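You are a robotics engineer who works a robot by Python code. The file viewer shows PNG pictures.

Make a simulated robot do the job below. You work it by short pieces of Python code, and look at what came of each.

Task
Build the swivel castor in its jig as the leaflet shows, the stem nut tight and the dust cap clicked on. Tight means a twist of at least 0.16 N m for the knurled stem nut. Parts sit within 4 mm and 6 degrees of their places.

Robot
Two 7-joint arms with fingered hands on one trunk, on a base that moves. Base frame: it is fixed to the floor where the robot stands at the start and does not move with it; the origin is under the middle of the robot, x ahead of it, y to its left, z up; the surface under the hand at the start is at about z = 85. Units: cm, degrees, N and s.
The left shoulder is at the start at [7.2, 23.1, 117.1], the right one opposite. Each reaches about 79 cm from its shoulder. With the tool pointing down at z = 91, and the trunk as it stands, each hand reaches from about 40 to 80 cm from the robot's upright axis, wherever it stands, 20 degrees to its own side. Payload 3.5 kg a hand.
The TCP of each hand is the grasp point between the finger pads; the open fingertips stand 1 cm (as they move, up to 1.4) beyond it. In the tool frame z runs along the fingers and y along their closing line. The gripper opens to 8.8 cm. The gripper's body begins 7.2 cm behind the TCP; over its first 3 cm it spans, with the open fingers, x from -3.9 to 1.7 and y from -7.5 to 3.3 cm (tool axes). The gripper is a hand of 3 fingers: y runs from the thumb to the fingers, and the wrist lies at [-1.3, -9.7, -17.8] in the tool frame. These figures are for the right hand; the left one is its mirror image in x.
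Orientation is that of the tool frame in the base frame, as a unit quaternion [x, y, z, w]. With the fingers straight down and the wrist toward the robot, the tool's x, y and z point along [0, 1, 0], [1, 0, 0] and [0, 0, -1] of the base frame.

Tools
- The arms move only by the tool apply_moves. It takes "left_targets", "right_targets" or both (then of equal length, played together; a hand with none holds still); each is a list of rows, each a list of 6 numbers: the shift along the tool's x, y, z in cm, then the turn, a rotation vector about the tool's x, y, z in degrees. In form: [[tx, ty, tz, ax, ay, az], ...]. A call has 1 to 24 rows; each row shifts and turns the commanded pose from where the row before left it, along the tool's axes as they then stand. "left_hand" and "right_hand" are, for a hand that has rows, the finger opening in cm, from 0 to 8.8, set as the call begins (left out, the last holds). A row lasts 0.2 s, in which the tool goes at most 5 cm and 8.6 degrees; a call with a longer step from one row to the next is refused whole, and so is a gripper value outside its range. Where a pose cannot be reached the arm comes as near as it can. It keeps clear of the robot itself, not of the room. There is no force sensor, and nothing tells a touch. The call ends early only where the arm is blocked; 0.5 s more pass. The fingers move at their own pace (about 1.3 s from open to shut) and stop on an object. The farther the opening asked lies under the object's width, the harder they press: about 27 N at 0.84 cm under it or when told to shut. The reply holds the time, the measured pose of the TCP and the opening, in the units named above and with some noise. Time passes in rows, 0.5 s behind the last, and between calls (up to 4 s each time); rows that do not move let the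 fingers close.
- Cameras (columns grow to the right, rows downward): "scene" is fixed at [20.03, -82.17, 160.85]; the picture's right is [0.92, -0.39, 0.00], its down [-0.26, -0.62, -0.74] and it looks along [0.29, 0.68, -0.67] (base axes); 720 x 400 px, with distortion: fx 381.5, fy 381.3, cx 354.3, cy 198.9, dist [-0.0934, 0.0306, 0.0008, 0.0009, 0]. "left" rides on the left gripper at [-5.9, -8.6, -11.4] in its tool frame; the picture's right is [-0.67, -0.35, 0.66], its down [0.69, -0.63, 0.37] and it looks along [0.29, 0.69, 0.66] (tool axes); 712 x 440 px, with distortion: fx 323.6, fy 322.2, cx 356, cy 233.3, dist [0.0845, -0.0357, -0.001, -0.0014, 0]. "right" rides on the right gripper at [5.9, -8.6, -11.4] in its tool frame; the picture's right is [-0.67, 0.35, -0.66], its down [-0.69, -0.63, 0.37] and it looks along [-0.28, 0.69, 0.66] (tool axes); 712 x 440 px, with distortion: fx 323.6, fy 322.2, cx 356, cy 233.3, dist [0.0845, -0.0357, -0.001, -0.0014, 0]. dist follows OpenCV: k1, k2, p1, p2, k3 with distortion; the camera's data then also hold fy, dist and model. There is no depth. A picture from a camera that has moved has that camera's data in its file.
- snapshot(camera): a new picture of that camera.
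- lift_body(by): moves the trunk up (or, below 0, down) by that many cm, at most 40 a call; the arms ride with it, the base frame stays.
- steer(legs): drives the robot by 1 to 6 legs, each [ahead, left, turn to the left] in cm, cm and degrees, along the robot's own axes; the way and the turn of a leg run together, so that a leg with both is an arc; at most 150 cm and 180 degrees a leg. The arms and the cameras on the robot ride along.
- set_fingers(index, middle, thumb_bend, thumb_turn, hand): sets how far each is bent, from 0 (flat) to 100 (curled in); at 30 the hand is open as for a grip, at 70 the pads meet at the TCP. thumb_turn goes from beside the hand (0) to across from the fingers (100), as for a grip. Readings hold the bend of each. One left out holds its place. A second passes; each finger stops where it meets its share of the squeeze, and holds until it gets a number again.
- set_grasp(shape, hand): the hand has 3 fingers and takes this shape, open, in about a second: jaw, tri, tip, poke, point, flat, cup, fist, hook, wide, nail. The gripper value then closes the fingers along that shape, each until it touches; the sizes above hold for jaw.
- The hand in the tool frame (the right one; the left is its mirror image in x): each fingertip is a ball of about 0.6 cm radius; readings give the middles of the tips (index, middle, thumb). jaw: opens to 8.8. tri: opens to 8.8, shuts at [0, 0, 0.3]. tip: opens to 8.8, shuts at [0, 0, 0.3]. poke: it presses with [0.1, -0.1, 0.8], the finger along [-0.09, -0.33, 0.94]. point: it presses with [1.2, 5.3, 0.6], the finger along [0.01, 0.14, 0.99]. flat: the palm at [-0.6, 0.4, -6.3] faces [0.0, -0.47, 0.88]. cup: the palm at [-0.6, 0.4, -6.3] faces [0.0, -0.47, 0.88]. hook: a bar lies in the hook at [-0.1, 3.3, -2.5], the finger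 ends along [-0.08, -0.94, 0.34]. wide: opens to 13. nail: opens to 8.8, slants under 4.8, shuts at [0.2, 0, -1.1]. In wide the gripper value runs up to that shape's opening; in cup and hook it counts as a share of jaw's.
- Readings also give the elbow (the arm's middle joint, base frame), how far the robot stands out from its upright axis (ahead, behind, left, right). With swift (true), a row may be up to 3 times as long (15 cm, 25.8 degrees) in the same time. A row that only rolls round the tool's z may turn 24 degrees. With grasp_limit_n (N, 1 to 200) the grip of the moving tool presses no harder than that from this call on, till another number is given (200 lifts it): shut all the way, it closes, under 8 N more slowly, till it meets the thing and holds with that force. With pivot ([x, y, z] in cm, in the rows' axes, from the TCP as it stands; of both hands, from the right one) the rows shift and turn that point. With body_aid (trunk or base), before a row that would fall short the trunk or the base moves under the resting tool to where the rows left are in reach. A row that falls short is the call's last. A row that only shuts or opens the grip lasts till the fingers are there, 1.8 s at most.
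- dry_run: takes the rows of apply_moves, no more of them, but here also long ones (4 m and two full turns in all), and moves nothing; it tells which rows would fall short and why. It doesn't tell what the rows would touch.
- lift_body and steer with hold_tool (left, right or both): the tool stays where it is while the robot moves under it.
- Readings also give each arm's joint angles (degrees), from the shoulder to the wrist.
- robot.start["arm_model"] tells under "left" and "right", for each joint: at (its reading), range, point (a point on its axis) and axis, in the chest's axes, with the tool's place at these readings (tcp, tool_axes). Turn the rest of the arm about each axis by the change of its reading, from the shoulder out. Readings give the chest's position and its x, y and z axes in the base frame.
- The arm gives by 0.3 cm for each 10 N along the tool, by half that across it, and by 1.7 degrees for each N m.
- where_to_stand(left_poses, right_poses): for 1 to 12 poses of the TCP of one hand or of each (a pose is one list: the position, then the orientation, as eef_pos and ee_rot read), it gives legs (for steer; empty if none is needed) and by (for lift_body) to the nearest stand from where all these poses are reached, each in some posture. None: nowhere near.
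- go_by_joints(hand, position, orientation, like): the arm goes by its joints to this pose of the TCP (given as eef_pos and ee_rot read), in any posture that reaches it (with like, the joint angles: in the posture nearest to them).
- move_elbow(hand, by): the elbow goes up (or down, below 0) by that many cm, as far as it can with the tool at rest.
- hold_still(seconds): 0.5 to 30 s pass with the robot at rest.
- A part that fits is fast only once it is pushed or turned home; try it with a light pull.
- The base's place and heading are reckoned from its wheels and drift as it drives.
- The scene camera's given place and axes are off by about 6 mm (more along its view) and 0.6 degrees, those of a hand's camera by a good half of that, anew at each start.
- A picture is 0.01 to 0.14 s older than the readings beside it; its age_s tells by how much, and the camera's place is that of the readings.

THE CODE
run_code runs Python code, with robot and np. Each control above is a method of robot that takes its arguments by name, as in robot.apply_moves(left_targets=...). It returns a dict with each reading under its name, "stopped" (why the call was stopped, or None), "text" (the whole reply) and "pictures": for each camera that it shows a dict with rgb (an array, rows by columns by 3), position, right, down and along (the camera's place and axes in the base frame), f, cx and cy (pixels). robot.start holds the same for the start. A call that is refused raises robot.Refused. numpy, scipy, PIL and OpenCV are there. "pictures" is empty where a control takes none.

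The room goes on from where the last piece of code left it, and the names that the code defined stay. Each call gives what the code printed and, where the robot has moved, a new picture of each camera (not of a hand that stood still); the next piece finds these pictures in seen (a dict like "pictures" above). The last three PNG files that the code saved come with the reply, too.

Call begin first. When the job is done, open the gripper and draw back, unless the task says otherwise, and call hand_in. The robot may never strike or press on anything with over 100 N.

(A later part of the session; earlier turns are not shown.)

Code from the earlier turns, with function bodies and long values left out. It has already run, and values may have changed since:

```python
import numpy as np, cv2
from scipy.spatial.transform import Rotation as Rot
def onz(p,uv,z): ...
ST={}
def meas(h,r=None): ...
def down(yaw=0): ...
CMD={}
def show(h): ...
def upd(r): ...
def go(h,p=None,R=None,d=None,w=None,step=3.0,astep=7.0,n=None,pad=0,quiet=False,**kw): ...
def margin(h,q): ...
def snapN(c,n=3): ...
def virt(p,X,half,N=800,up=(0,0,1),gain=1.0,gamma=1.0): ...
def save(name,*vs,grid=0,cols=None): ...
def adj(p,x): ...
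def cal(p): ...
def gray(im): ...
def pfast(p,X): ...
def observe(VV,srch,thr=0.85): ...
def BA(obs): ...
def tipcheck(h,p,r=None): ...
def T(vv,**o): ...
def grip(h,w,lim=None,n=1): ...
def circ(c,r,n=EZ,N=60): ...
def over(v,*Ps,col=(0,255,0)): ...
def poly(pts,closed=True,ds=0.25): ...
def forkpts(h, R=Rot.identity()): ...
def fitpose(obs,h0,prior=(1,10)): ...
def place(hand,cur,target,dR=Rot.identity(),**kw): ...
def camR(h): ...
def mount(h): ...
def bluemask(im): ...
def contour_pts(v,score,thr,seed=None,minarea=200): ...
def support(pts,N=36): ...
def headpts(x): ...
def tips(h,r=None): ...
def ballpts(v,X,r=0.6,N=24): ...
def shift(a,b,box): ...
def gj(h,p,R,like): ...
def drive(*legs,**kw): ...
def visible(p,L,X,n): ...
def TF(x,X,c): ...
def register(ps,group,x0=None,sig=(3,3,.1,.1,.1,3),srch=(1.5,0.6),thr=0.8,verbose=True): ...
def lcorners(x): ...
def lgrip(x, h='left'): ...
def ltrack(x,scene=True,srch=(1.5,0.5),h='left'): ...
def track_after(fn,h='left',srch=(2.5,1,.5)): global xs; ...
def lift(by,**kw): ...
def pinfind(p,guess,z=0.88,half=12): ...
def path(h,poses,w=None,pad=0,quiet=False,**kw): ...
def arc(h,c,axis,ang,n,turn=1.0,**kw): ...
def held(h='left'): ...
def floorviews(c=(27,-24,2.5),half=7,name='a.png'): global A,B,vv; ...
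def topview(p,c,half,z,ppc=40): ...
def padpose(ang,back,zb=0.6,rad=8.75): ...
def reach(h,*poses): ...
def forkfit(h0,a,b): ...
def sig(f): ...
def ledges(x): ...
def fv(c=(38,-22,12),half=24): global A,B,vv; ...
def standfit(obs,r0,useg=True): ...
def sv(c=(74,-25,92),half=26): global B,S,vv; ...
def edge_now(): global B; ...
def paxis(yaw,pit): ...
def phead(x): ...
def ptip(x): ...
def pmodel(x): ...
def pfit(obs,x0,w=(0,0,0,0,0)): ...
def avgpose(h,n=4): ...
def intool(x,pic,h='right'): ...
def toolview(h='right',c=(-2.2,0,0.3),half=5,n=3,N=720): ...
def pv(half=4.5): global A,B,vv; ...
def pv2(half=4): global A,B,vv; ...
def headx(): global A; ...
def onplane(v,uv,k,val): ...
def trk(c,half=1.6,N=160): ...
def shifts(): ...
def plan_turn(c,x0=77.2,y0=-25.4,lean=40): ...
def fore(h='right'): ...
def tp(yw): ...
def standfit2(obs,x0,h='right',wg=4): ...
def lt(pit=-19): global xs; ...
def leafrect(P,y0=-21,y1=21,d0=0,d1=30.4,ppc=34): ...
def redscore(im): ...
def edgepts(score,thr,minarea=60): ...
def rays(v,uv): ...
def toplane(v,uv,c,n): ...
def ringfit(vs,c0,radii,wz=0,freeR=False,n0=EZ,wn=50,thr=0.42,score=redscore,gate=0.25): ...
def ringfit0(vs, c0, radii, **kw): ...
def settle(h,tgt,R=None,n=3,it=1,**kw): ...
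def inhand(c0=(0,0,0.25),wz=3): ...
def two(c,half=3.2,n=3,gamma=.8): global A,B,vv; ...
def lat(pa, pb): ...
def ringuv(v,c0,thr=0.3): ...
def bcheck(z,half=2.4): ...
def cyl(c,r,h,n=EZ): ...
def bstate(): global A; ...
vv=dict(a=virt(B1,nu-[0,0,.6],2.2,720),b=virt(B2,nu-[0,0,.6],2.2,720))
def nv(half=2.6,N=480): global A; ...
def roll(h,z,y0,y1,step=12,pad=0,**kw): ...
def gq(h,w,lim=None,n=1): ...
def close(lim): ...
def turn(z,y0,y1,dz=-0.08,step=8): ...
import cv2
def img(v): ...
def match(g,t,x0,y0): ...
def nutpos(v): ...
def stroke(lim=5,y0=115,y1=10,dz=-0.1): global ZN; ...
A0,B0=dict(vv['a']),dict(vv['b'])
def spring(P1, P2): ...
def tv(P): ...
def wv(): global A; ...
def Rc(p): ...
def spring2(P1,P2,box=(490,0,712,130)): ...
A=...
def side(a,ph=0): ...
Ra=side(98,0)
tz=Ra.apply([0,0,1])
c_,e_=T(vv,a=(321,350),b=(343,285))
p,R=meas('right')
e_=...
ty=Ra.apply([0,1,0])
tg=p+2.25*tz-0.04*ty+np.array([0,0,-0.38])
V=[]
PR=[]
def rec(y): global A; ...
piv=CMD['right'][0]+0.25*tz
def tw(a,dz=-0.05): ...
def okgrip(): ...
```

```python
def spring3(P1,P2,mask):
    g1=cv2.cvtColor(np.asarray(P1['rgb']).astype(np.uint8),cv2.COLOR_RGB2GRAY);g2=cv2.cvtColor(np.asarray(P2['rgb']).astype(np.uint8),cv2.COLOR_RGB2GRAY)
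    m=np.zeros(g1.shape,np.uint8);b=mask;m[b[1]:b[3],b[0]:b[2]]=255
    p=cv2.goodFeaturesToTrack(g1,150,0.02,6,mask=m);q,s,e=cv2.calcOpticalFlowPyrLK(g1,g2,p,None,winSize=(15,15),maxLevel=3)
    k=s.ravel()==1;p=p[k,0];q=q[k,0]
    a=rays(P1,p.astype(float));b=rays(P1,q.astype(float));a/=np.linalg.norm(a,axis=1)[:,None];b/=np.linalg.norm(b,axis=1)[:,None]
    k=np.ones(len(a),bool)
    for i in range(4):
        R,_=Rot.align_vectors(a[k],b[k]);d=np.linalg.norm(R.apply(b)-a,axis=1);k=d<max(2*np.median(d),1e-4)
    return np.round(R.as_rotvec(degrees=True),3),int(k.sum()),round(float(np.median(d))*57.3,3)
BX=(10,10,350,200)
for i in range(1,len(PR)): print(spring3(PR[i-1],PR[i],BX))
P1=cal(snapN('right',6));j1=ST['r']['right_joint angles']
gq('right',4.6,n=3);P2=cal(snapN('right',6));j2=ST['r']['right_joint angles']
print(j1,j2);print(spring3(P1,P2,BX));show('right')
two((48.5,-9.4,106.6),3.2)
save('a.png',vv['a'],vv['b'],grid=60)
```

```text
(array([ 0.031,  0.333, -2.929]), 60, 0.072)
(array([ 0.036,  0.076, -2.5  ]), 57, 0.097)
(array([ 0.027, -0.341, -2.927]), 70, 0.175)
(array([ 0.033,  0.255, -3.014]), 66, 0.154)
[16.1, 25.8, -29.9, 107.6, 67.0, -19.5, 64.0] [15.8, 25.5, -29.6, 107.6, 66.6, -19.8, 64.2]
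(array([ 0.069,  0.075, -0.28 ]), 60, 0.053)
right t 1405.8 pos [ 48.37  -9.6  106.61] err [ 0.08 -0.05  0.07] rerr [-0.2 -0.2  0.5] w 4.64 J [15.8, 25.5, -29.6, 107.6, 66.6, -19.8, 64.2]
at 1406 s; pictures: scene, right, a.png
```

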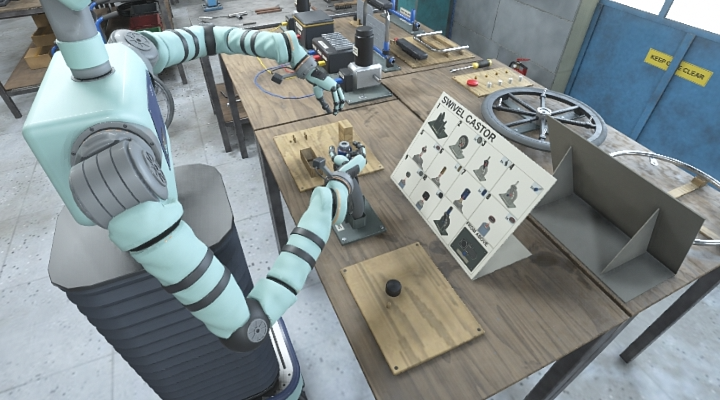

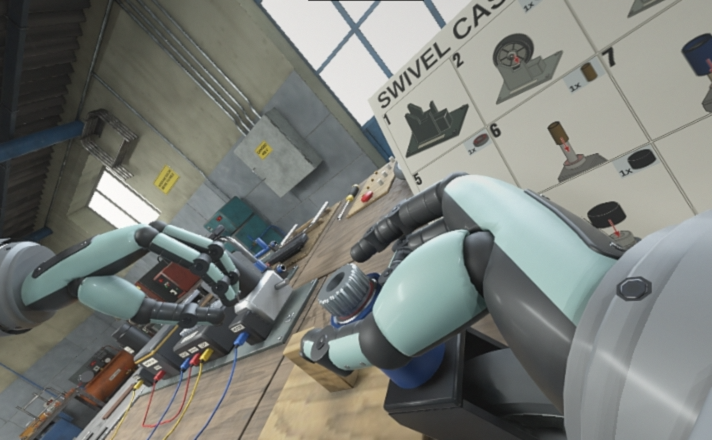

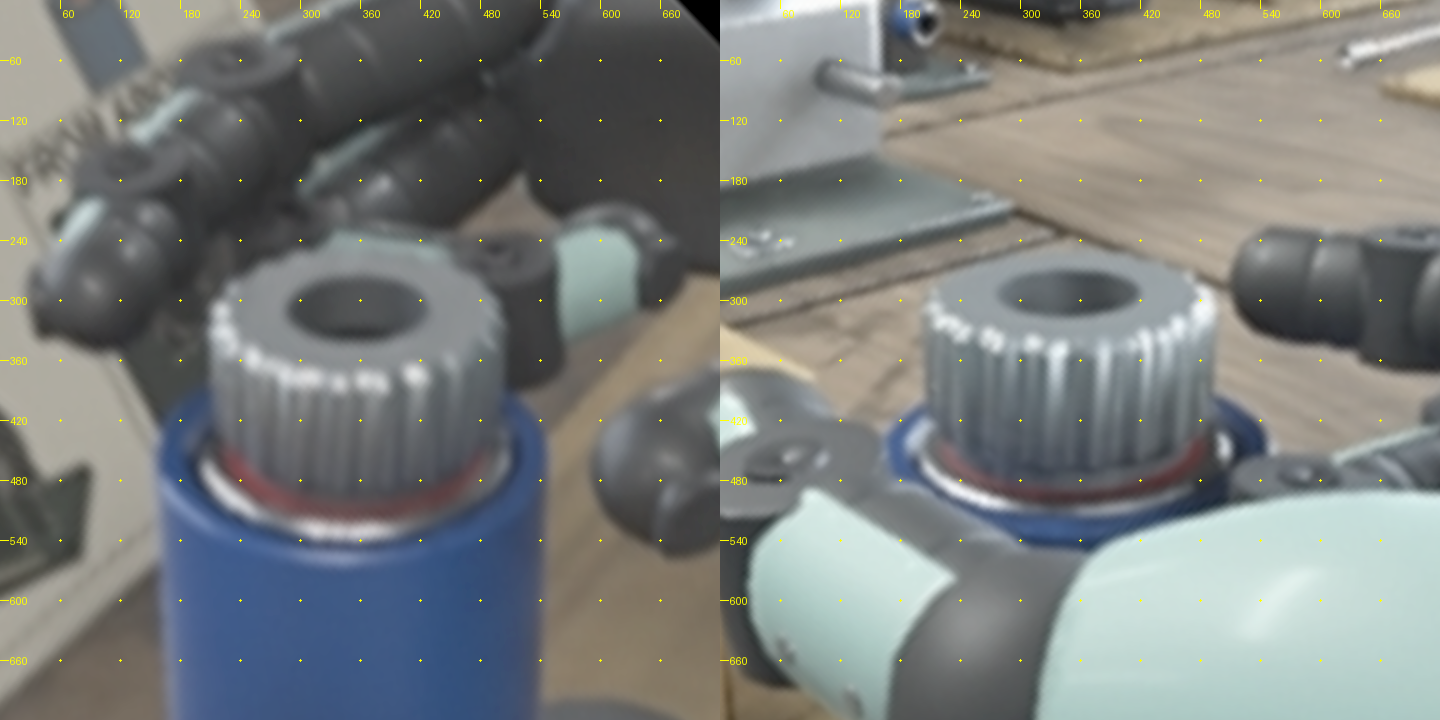

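```python
c_,e_=T(vv,a=(358,309),b=(347,293));p,R=meas('right');o=R.inv().apply(c_-p);print(c_,e_,o)
# camera bias seen on the fingertips: y +0.19, z +0.08
ncen=c_-R.apply([0,0.15,0.08]);ncen[2]=106.68;print(ncen)
Ra=side(99,0);tz=Ra.apply([0,0,1])
go('right',ncen-0.3*tz+(CMD['right'][0]-p),Ra,astep=4,quiet=True)
settle('right',ncen-0.3*tz,Ra,step=0.3)
V=[];PR=[]
close(5);rec(99)
gq('right',0,lim=200,n=3);rec(99)
piv=CMD['right'][0]+0.25*tz
for a in (96,93,90,87):
    if not okgrip(): print('creeping');break
    tw(a);rec(a)
save('a.png',*[v[0] for v in V],*[v[1] for v in V],cols=len(V))
for i in range(1,len(PR)): print(spring3(PR[i-1],PR[i],BX))
```

```text
[ 48.45  -9.27 107.2 ] [1.3, 1.3] [0.591 0.062 0.333]
[ 48.295  -9.341 106.68 ]
right t 1409.0 pos [ 48.41  -9.75 106.68] err [ 0.01 -0.08  0.16] rerr [-0.3  0.   0.6] w 4.64 J [24.1, 32.4, -33.6, 99.7, 114.6, -25.7, 29.2]
99 [ 0.03 -0.04  0.18] [-0.3   0.15  0.47] [0.07, 1.53, 0.47] [0.0, -1.89, 0.18]
99 [0.08 0.05 0.02] [-0.3   0.15  0.47] [0.03, 1.37, 0.3] [-0.02, -1.73, 0.23]
96 [0.02 0.04 0.03] [ 0.01 -0.11  0.54] [0.03, 1.37, 0.3] [-0.02, -1.73, 0.23]
93 [0.09 0.03 0.02] [-0.11 -0.12  0.78] [0.03, 1.37, 0.3] [0.02, -1.62, 0.25]
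90 [0.02 0.09 0.06] [-0.23 -0.11  0.8 ] [0.02, 1.44, 0.44] [0.02, -1.62, 0.25]
87 [0.05 0.13 0.15] [0.   0.   0.94] [0.02, 1.44, 0.44] [-0.01, -1.52, 0.2]
(array([ 0.044,  0.04 , -0.012]), 70, 0.057)
(array([ 0.541, -0.004, -2.781]), 74, 0.116)
(array([-0.078,  0.162, -2.549]), 66, 0.093)
(array([-0.165,  0.001, -2.911]), 69, 0.078)
(array([ 0.162,  0.032, -2.908]), 71, 0.073)
at 1415 s; pictures: scene, right, a.png
```

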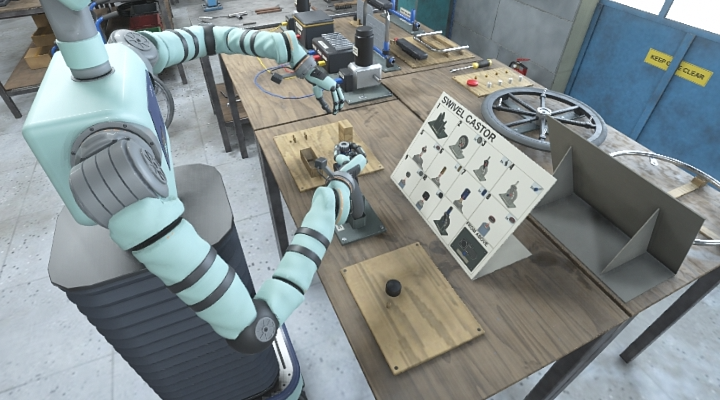

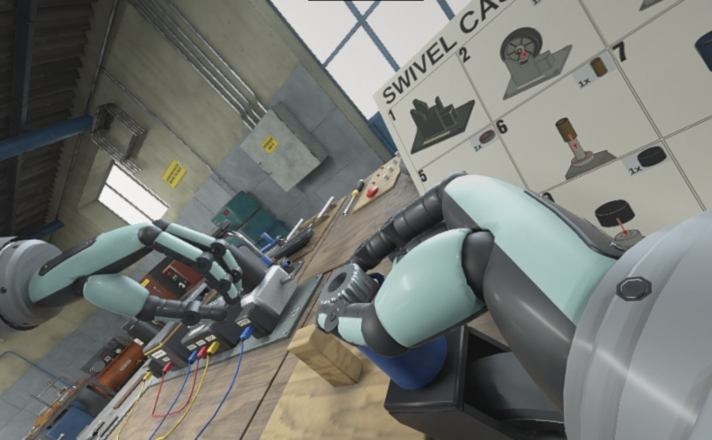

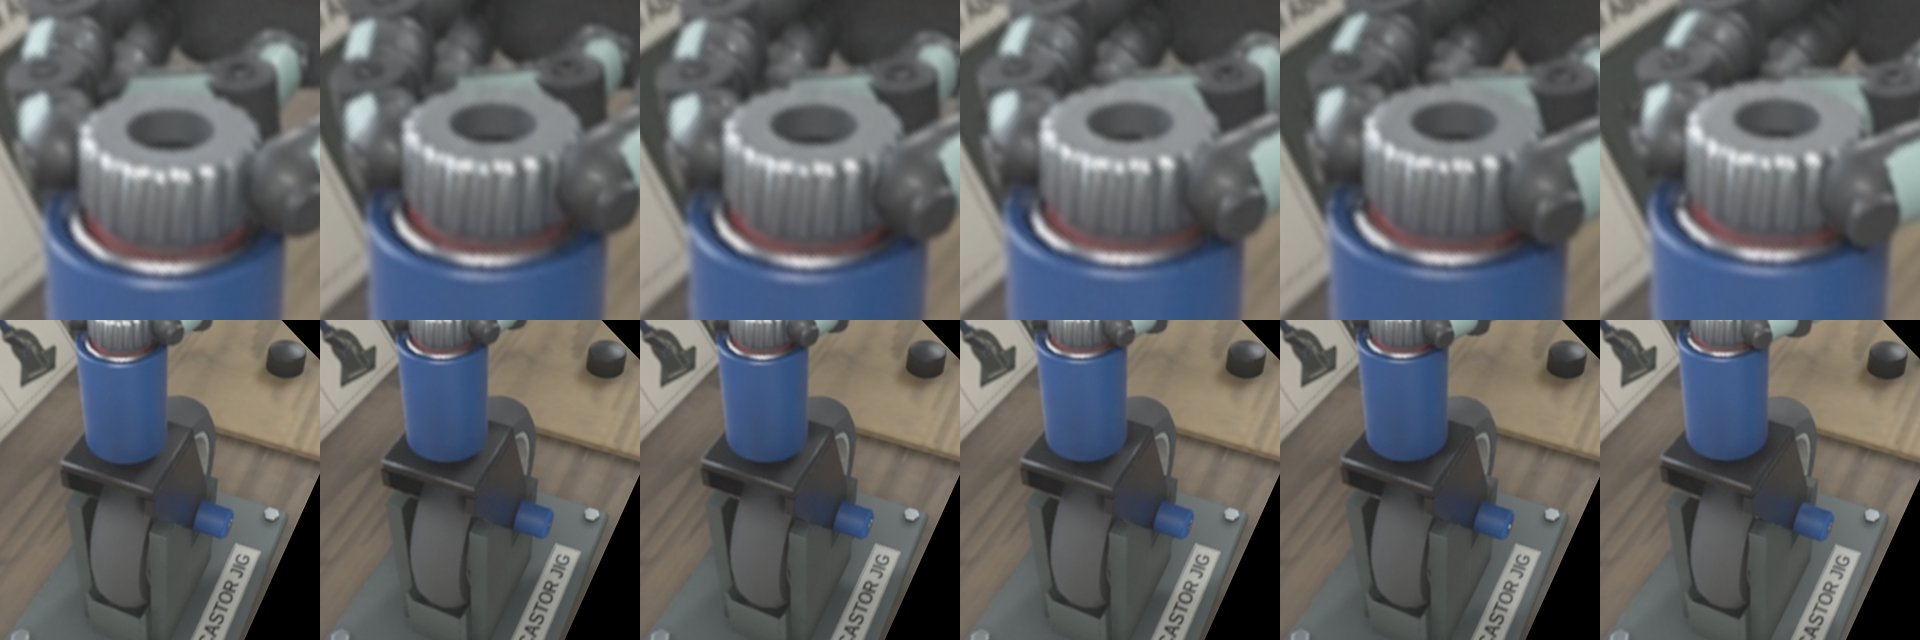

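```python
V=V[-1:];PR=PR[-1:]
for a in (84,81):
    if not okgrip(): print('creeping');break
    tw(a);rec(a)
for i in range(1,len(PR)): print(spring3(PR[i-1],PR[i],BX))
P1=cal(snapN('right',6));j1=ST['r']['right_joint angles']
gq('right',4.6,n=3);P2=cal(snapN('right',6));j2=ST['r']['right_joint angles']
print(j1,j2);print('spring',spring3(P1,P2,BX));rec(0)
save('a.png',*[v[0] for v in V],*[v[1] for v in V],cols=len(V))
save('b.png',A0,virt(A,(47.5,-11,97),10,720,gamma=.8),grid=60)
```

```text
84 [0.07 0.17 0.11] [-0.36 -0.21  0.96] [-0.02, 1.45, 0.4] [-0.01, -1.52, 0.2]
81 [0.09 0.1  0.23] [-0.41 -0.14  0.91] [-0.02, 1.45, 0.4] [-0.01, -1.52, 0.2]
(array([-0.238, -0.199, -2.793]), 80, 0.098)
(array([-0.089,  0.15 , -3.113]), 73, 0.108)
[11.4, 18.7, -25.3, 109.7, 55.7, -24.2, 69.8] [11.0, 18.2, -25.0, 110.0, 55.1, -24.5, 70.0]
spring (array([ 0.119,  0.021, -0.456]), 45, 0.046)
0 [0.08 0.02 0.19] [-0.29 -0.03  0.46] [-0.02, 2.97, 0.24] [0.0, -3.0, 0.28]
at 1418 s; pictures: scene, right, a.png, b.png
```

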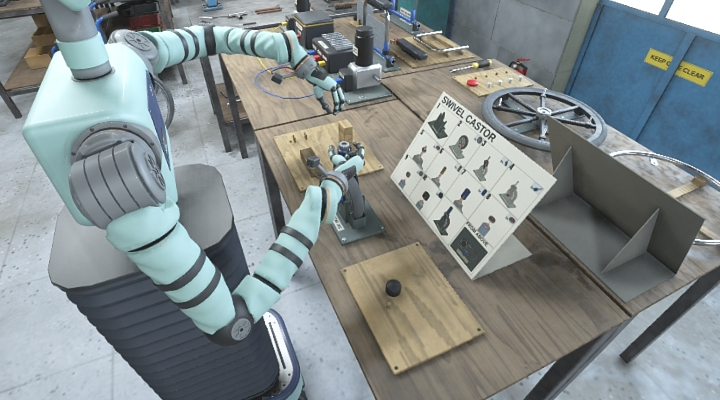

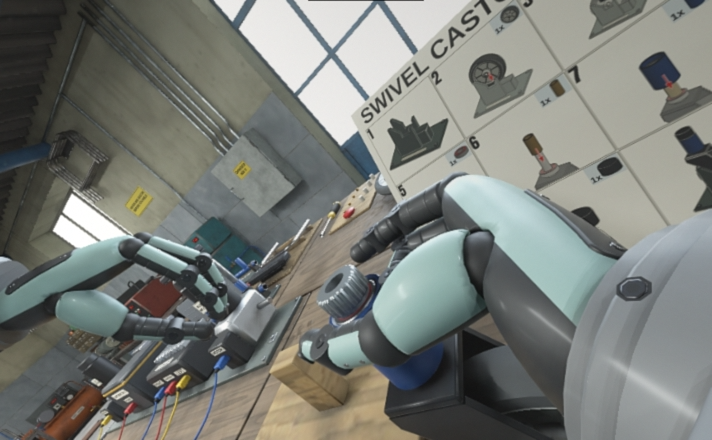

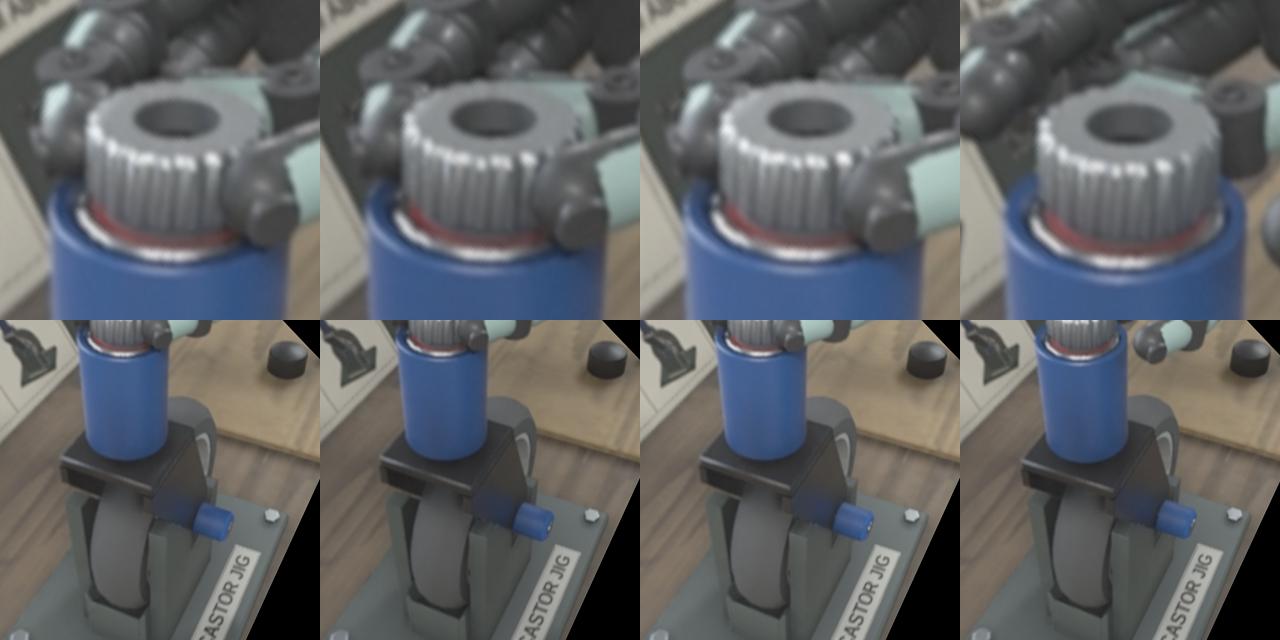

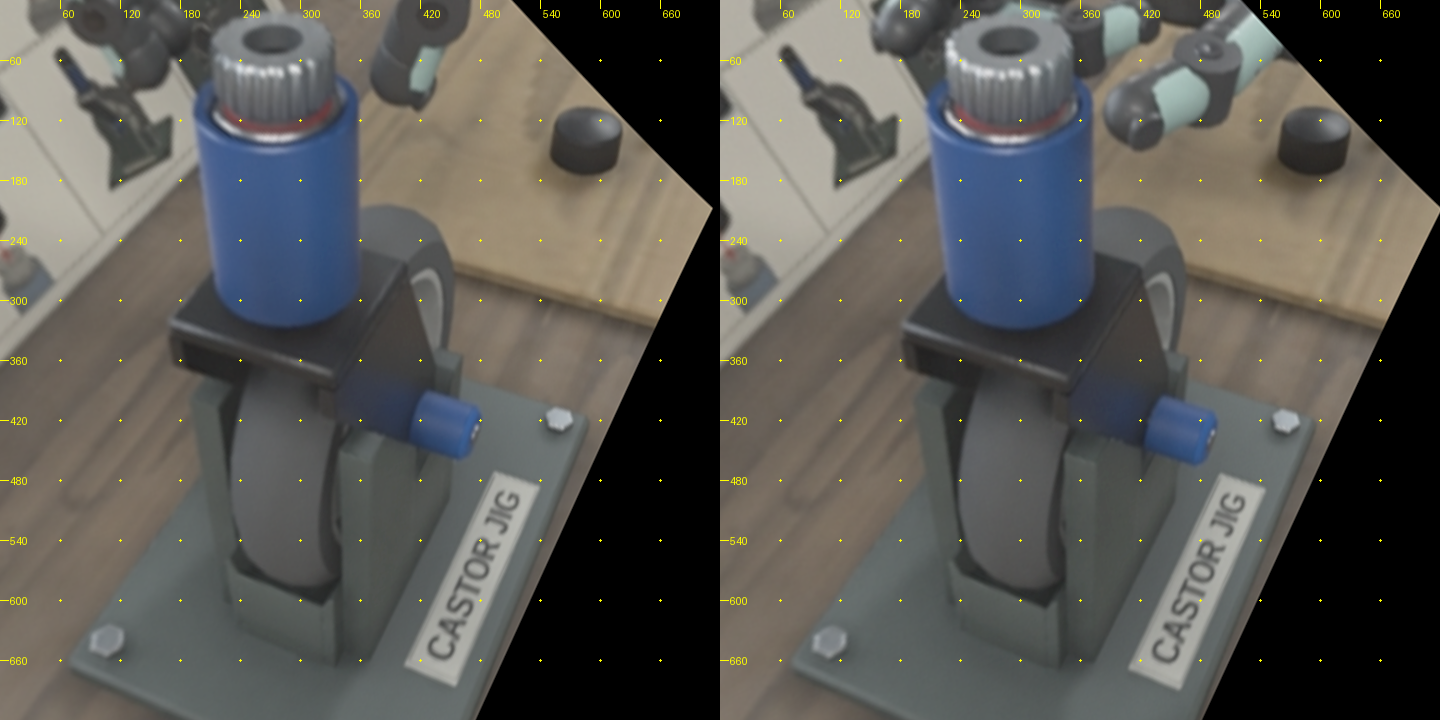

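```python
p,R=CMD['right'];tz=R.apply([0,0,1])
go('right',p-5*tz+np.array([0,0,0.5]),R,step=1.5,quiet=True)
p1=np.array([47,-21,113]);
assert reach('right',(p1,side(90,0)),(p1,side(90,45)),(p1,down(5)),((47.5,-39.7,100),down(5)),((47.5,-39.7,87.3),down(5)))
go('right',p1,side(90,0),quiet=True)
go('right',p1,side(92,45),quiet=True)
go('right',p1,down(5));print(ST['r']['right_elbow'])
upd(robot.set_grasp(shape='tri',hand='right'));gq('right',5.6,lim=5)
go('right',(47.5,-39.7,104),down(5),quiet=True)
go('right',(47.5,-39.7,94),down(5))
B1=cal(snapN('right',3));A1=cal(snapN('left',3));S1=cal(snapN('scene',3))
vv=dict(a=virt(A1,(47.5,-39.7,87),4,600),b=virt(B1,(47.5,-39.7,87),4,600),c=virt(S1,(47.5,-39.7,87),4,600))
save('a.png',vv['a'],vv['b'],vv['c'],grid=50,cols=3)
```

```text
right t 1423.8 pos [ 47.19 -21.09 113.14] err [ 0.19 -0.09  0.14] rerr [-0.1 -0.2  0.4] w 4.74 J [76.2, 59.4, -61.5, 125.2, 89.2, -103.2, 109.2]
[30.64, -51.25, 128.82]
right t 1429.5 pos [ 47.85 -39.77  94.1 ] err [ 0.35 -0.07  0.1 ] rerr [-0.3  0.2  0.5] w 5.62 J [36.8, 75.7, -57.3, 114.2, 53.4, -57.0, 74.5]
at 1430 s; pictures: scene, right, a.png
```

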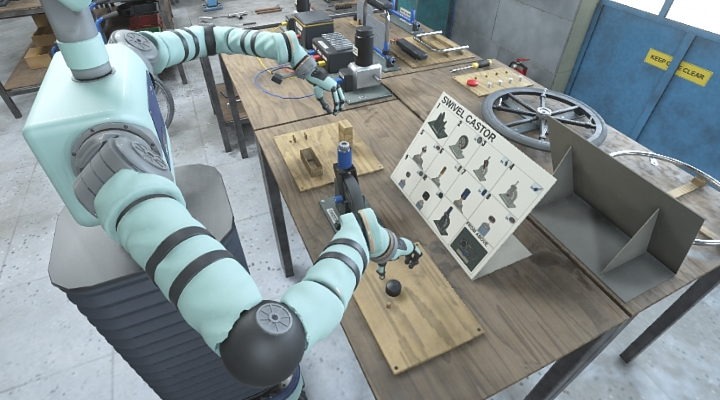

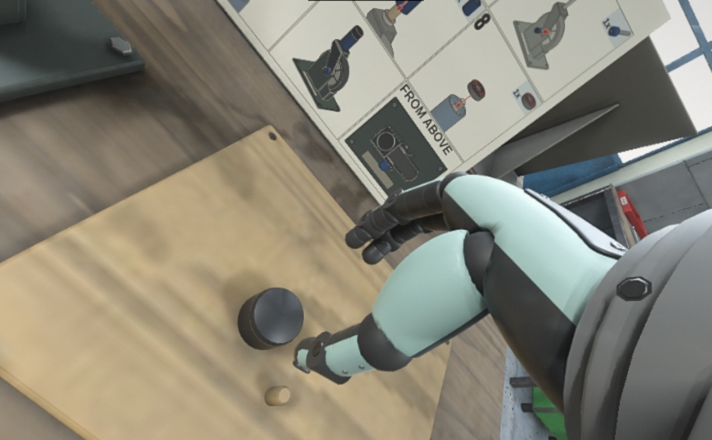

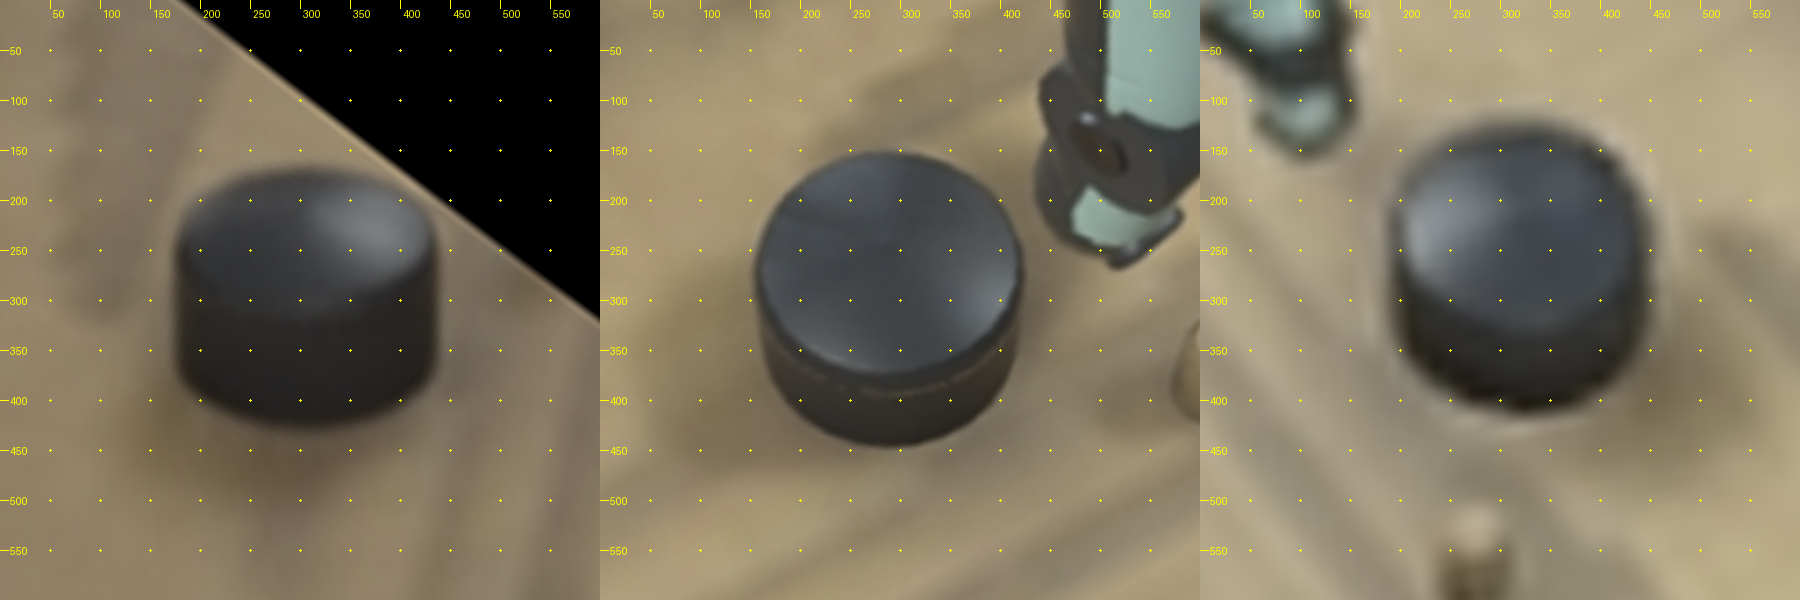

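```python
print(lat((305,300),(289,300)))
v=vv['b']
# bottom rim points in the right view on the tray (z=86)
pts=np.array([onz(v,uv,86.0) for uv in ((165,350),(185,398),(230,433),(290,446),(350,431),(395,392),(414,345))])
M=np.c_[2*pts[:,:2],np.ones(len(pts))];s=np.linalg.lstsq(M,(pts[:,:2]**2).sum(1),rcond=None)[0];print(s[:2],np.sqrt(s[2]+s[0]**2+s[1]**2))
for z in (87.5,87.7,87.9):
    pts=np.array([onz(v,uv,z) for uv in ((161,268),(200,180),(288,152),(380,182),(418,268),(385,340),(288,372),(195,340))])
    M=np.c_[2*pts[:,:2],np.ones(len(pts))];s=np.linalg.lstsq(M,(pts[:,:2]**2).sum(1),rcond=None)[0];print(z,s[:2],np.sqrt(s[2]+s[0]**2+s[1]**2))
print(T(vv,a=(305,243),b=(289,263),c=(325,230)))
show('right')
```

```text
[ 47.39  -39.474]
[ 47.635 -39.596] 1.7360187182635654
87.5 [ 47.876 -39.751] 1.7096668102988608
87.7 [ 47.769 -39.693] 1.6910498355785704
87.9 [ 47.663 -39.636] 1.6724328608595842
(array([ 47.64, -39.59,  88.03]), [18.1, 8.1, 25.6])
right t 1429.5 pos [ 47.85 -39.77  94.1 ] err [ 0.35 -0.07  0.1 ] rerr [-0.3  0.2  0.5] w 5.62 J [36.8, 75.7, -57.3, 114.2, 53.4, -57.0, 74.5]
at 1430 s; pictures: none, as the robot has not moved
```

```python
CC=np.array([47.62,-39.6,0])
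settle('right',CC+[0,0,89.6],down(5),step=1.5)
settle('right',CC+[0,0,87.55],down(5),step=0.6)
B1=cal(snapN('right',3));v=virt(B1,(47.6,-39.6,87),4,600)
pts=np.array([[47.63+1.69*np.cos(t),-39.6+1.69*np.sin(t),87.9] for t in np.linspace(0,6.28,40)])
A1=cal(snapN('left',3))
save('a.png',v,virt(A1,(47.6,-39.6,87),4,600),toolview(N=600),grid=50,cols=3);held('right')
```

```text
right t 1432.0 pos [ 47.65 -39.67  89.59] err [ 0.33 -0.14  0.17] rerr [-0.3 -0.   0.4] w 5.62 J [33.1, 70.5, -58.1, 109.1, 46.1, -53.8, 74.4]
right t 1434.6 pos [ 47.84 -39.64  87.55] err [ 0.41 -0.07  0.18] rerr [-0.3  0.1  0.5] w 5.62 J [31.7, 68.1, -58.5, 106.1, 43.3, -51.9, 73.7]
   tips [[0.74, 3.43, 0.27], [-0.66, 3.45, 0.29], [-0.05, -3.49, 0.23]] w 5.62
at 1435 s; pictures: scene, right, a.png
```

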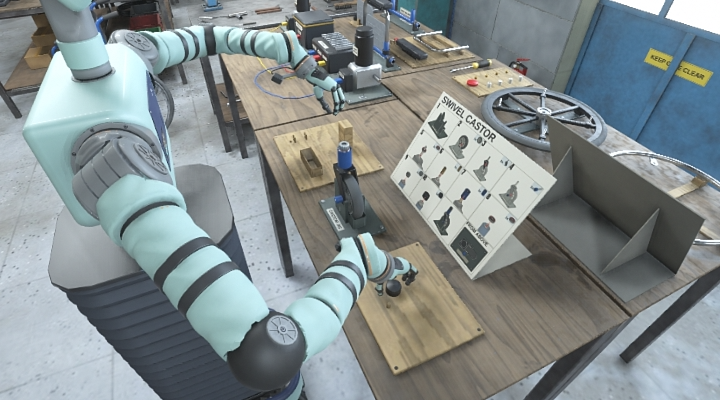

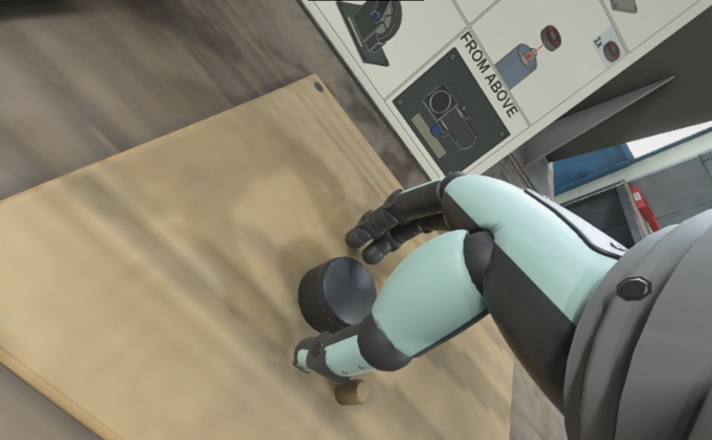

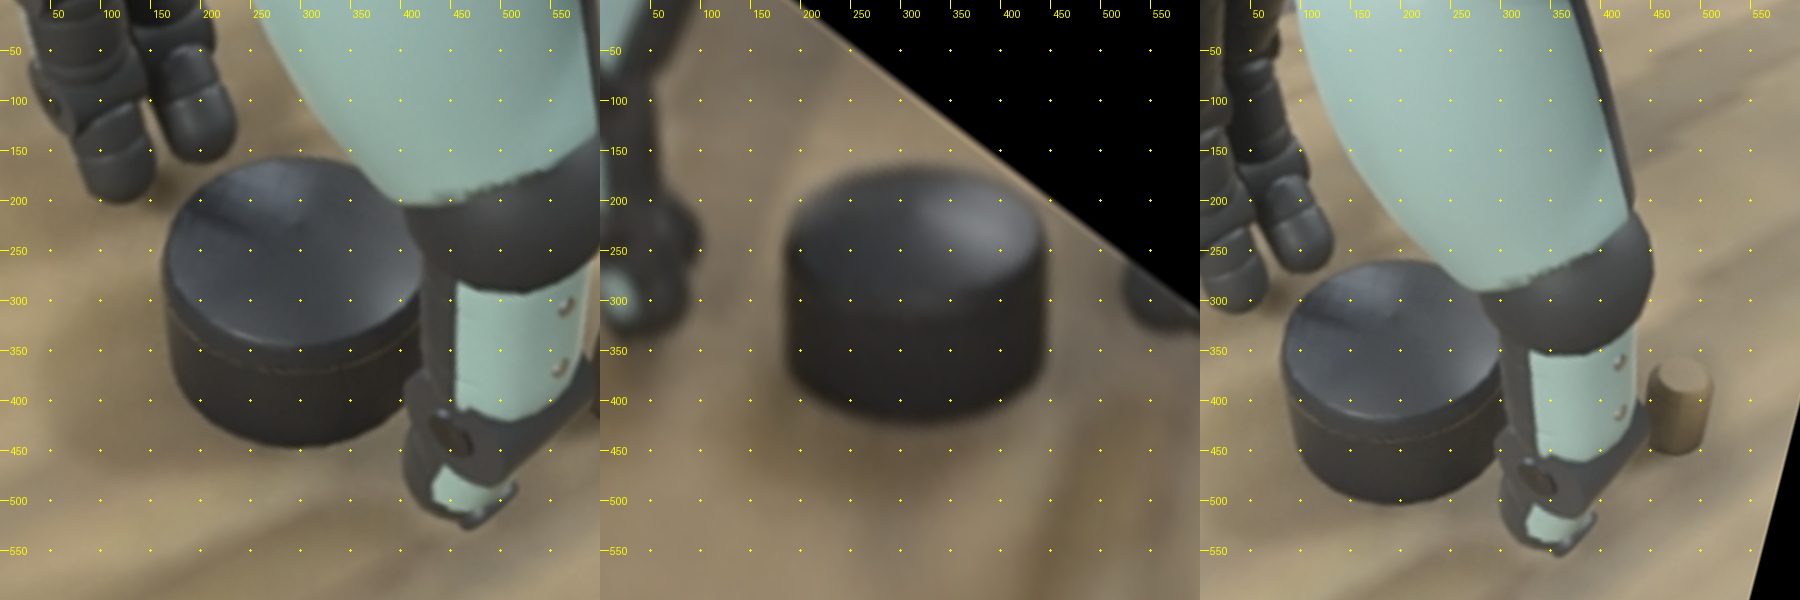

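```python
go('right',d=(-0.12,0,0),quiet=True)
close(6);held('right');show('right')
V=[toolview(N=600)]
go('right',d=(0,0,1.5),step=0.6,quiet=True);held('right');V.append(toolview(N=600))
go('right',d=(0,0,5),step=1.5);held('right');V.append(toolview(N=600))
save('a.png',*V,grid=50,cols=3)
```

```text
tips [[0.7, 1.89, 0.31], [-0.75, 1.92, 0.31], [-0.06, -2.27, 0.29]] w 2.9
right t 1437.6 pos [ 47.66 -39.56  87.54] err [0.35 0.01 0.17] rerr [-0.3 -0.   0.5] w 2.9 J [31.6, 68.0, -58.5, 106.2, 43.1, -52.0, 73.9]
   tips [[0.72, 1.84, 0.3], [-0.7, 2.05, 0.38], [0.09, -2.36, 0.17]] w 2.92
right t 1439.7 pos [ 47.69 -39.6   94.02] err [ 0.38 -0.03  0.15] rerr [-0.3 -0.   0.4] w 2.92 J [35.9, 75.2, -56.1, 114.5, 53.3, -57.8, 74.5]
   tips [[0.72, 1.84, 0.3], [-0.7, 2.05, 0.38], [0.09, -2.36, 0.17]] w 2.92
at 1440 s; pictures: scene, right, a.png
```

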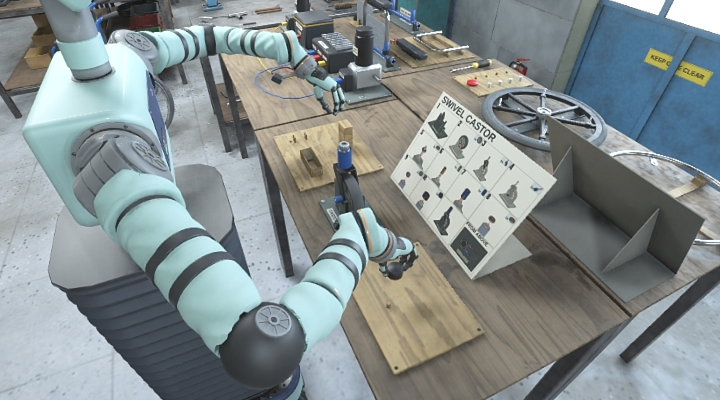

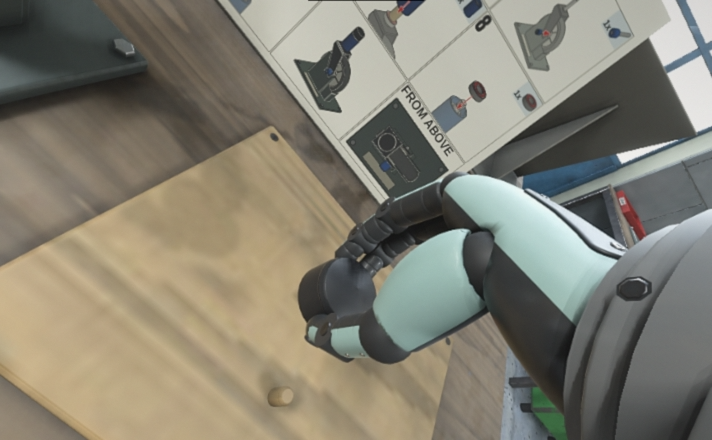

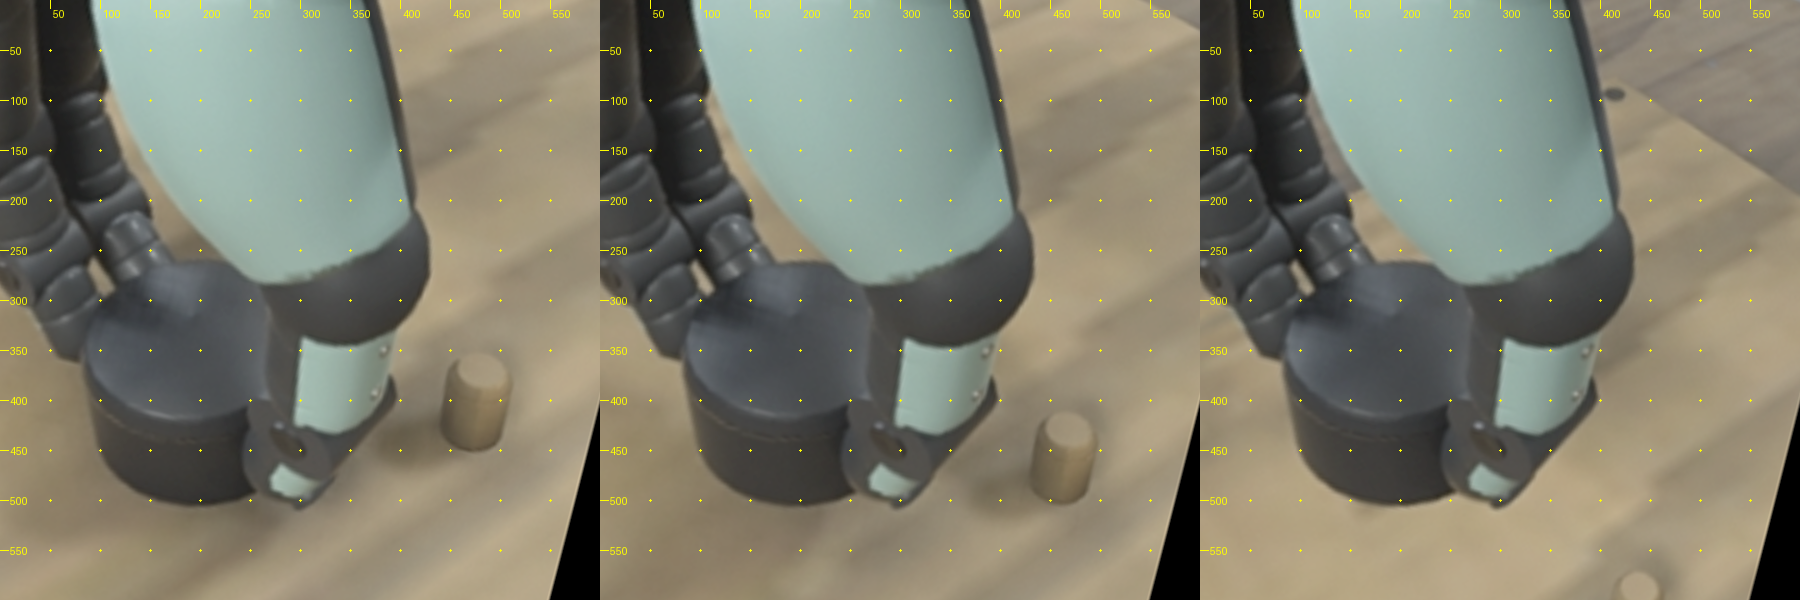

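```python
Rq=down(35)
assert reach('right',((47.6,-38,111.5),down(5)),((48,-24,111.5),Rq),((48.3,-9.35,111.5),Rq),((48.3,-9.35,107),Rq))
go('right',(47.4,-38,111.5),down(5),quiet=True)
go('right',(48,-24,111.5),Rq,quiet=True)
go('right',(48.3,-9.35,111.5),Rq,step=2,quiet=True)
settle('right',(48.42,-9.35,109.4),Rq,step=0.7);held('right')
two((48.45,-9.35,107.5),3.4)
save('a.png',vv['a'],vv['b'],grid=60)
```

```text
right t 1448.9 pos [ 48.31  -9.5  109.24] err [ 0.07 -0.09  0.05] rerr [-0.1 -0.1  0.6] w 2.88 J [76.5, 42.8, -63.9, 111.2, 81.8, -84.2, 75.2]
   tips [[0.72, 1.84, 0.3], [-0.76, 1.99, 0.27], [0.15, -2.27, 0.28]] w 2.88
at 1449 s; pictures: scene, right, a.png
```

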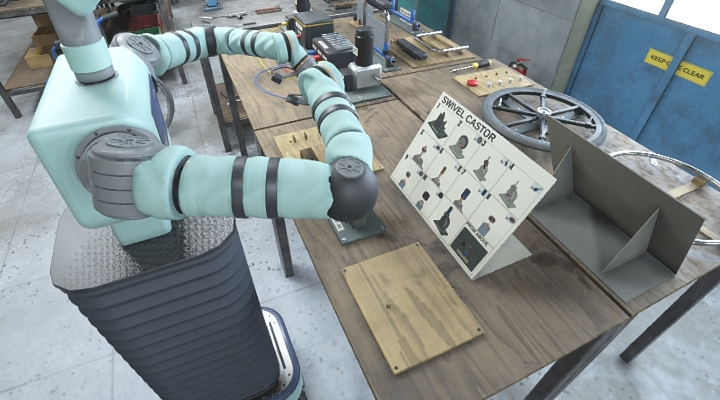

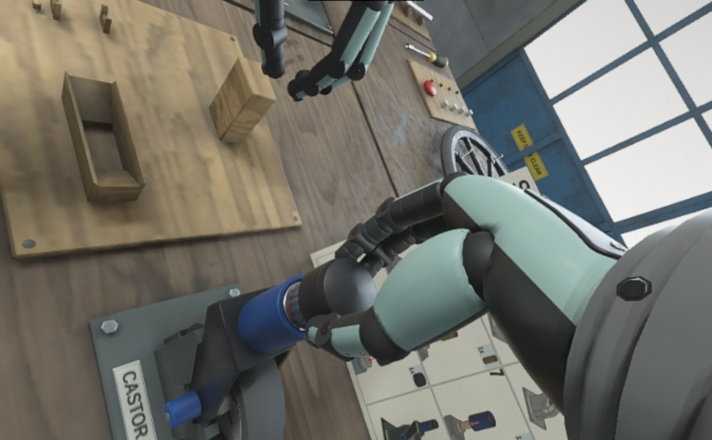

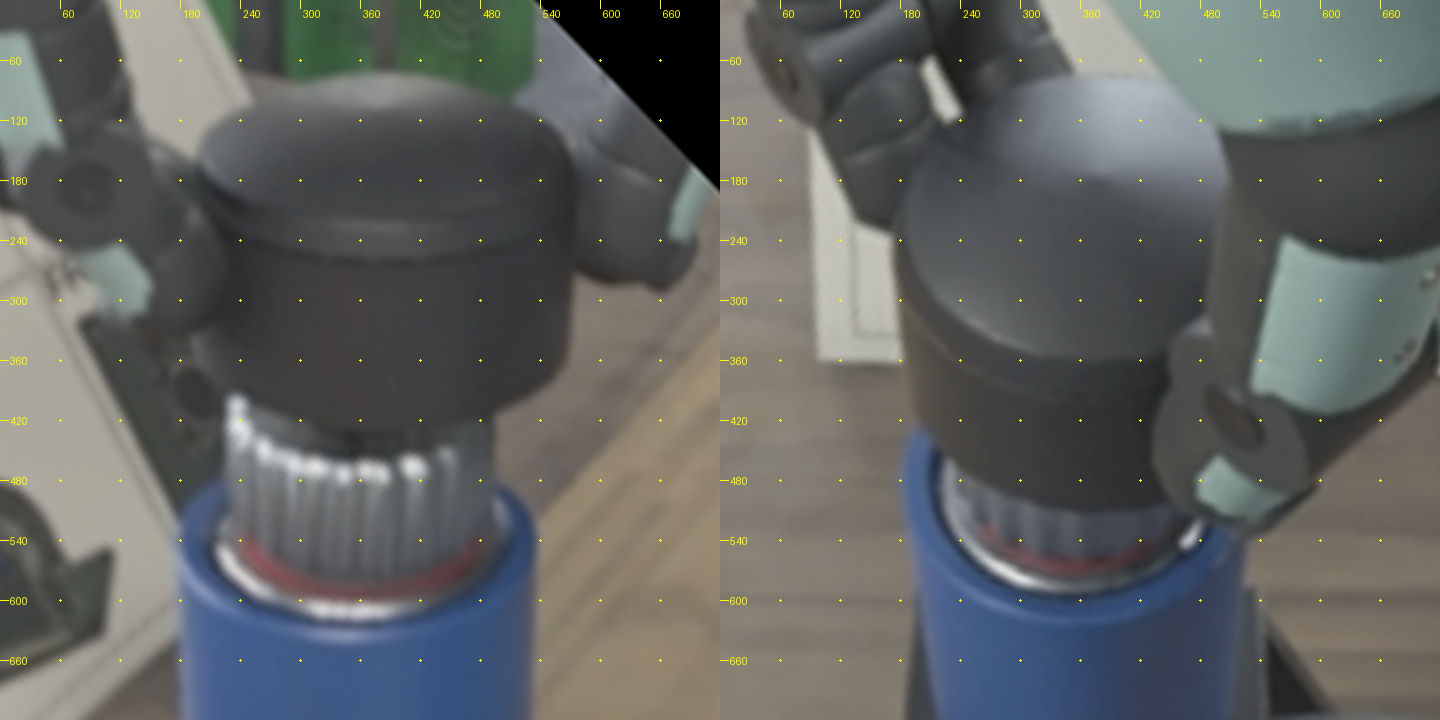

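```python
a_=lat((383,300),(376,250));b_=lat((359,520),(357,480));d_=b_-a_;print(a_,b_,d_)
go('right',d=(d_[0],d_[1],-0.3),step=0.2);
two((48.45,-9.35,107.5),3.4)
save('a.png',vv['a'],vv['b'],grid=60)
```

```text
[48.284 -9.493] [48.444 -9.319] [0.16  0.174]
right t 1450.3 pos [ 48.42  -9.3  108.94] err [ 0.02 -0.06  0.05] rerr [-0.1 -0.1  0.6] w 2.88 J [76.3, 42.5, -64.1, 110.9, 81.3, -84.0, 75.1]
at 1450 s; pictures: scene, right, a.png
```

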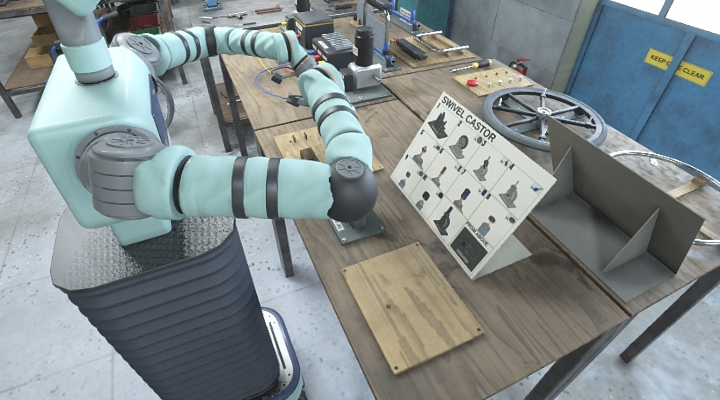

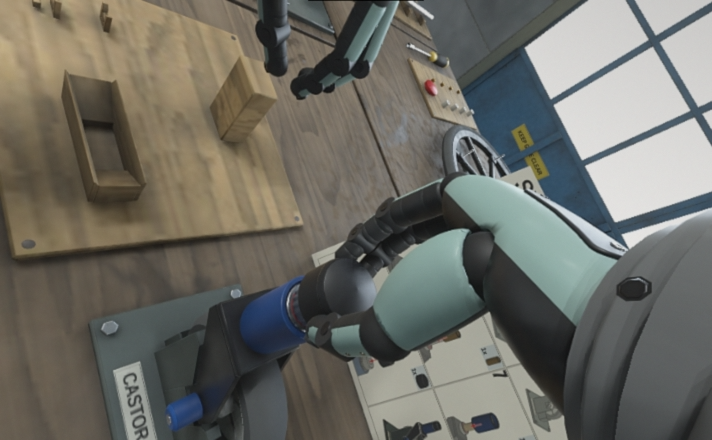

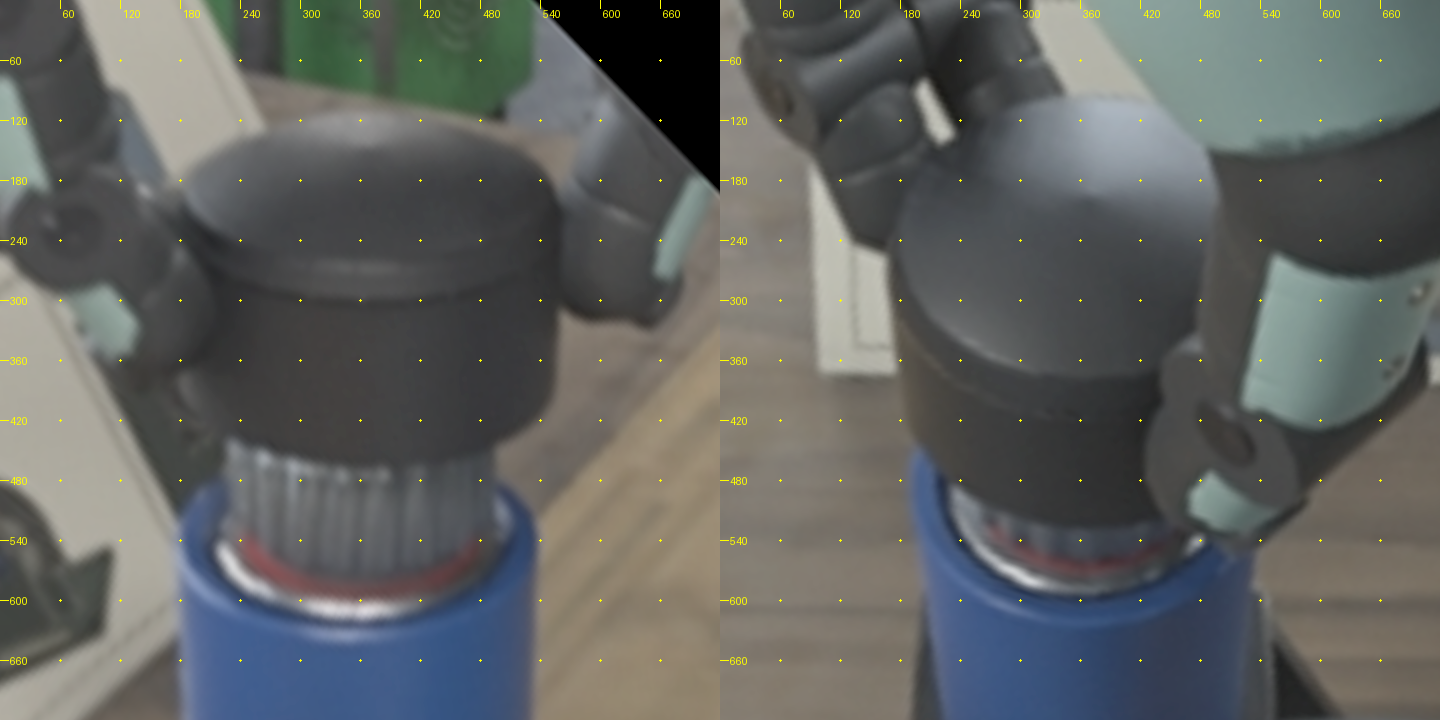

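```python
go('right',d=(0.08,0.0,0),quiet=True)
V=[]
def cv_(): 
    global A
    A=cal(snapN('left',2));return virt(A,(48.45,-9.35,106.5),2.8,480,gamma=.75)
pc=CMD['right'][0].copy()
for z in (108.4,107.95,107.65,107.4):
    go('right',(pc[0],pc[1],z),Rq,step=0.2,quiet=True)
    p,R=avgpose('right',2);e=p-CMD['right'][0];print(z,np.round(e,2),ST['r']['right_fingertips']);V.append(cv_())
    if e[2]>0.33: break
save('a.png',*V,cols=4,grid=40)
```

```text
108.4 [-0.03 -0.1   0.14] [[0.72, 1.84, 0.3], [-0.76, 1.99, 0.27], [0.15, -2.27, 0.28]]
107.95 [ 0.11 -0.07  0.09] [[0.72, 1.84, 0.3], [-0.76, 1.99, 0.27], [0.15, -2.27, 0.28]]
107.65 [ 0.1  -0.03  0.02] [[0.72, 1.84, 0.3], [-0.76, 1.99, 0.27], [0.15, -2.27, 0.28]]
107.4 [0.15 0.02 0.19] [[0.72, 1.84, 0.3], [-0.76, 1.99, 0.27], [0.15, -2.27, 0.28]]
at 1457 s; pictures: scene, right, a.png
```

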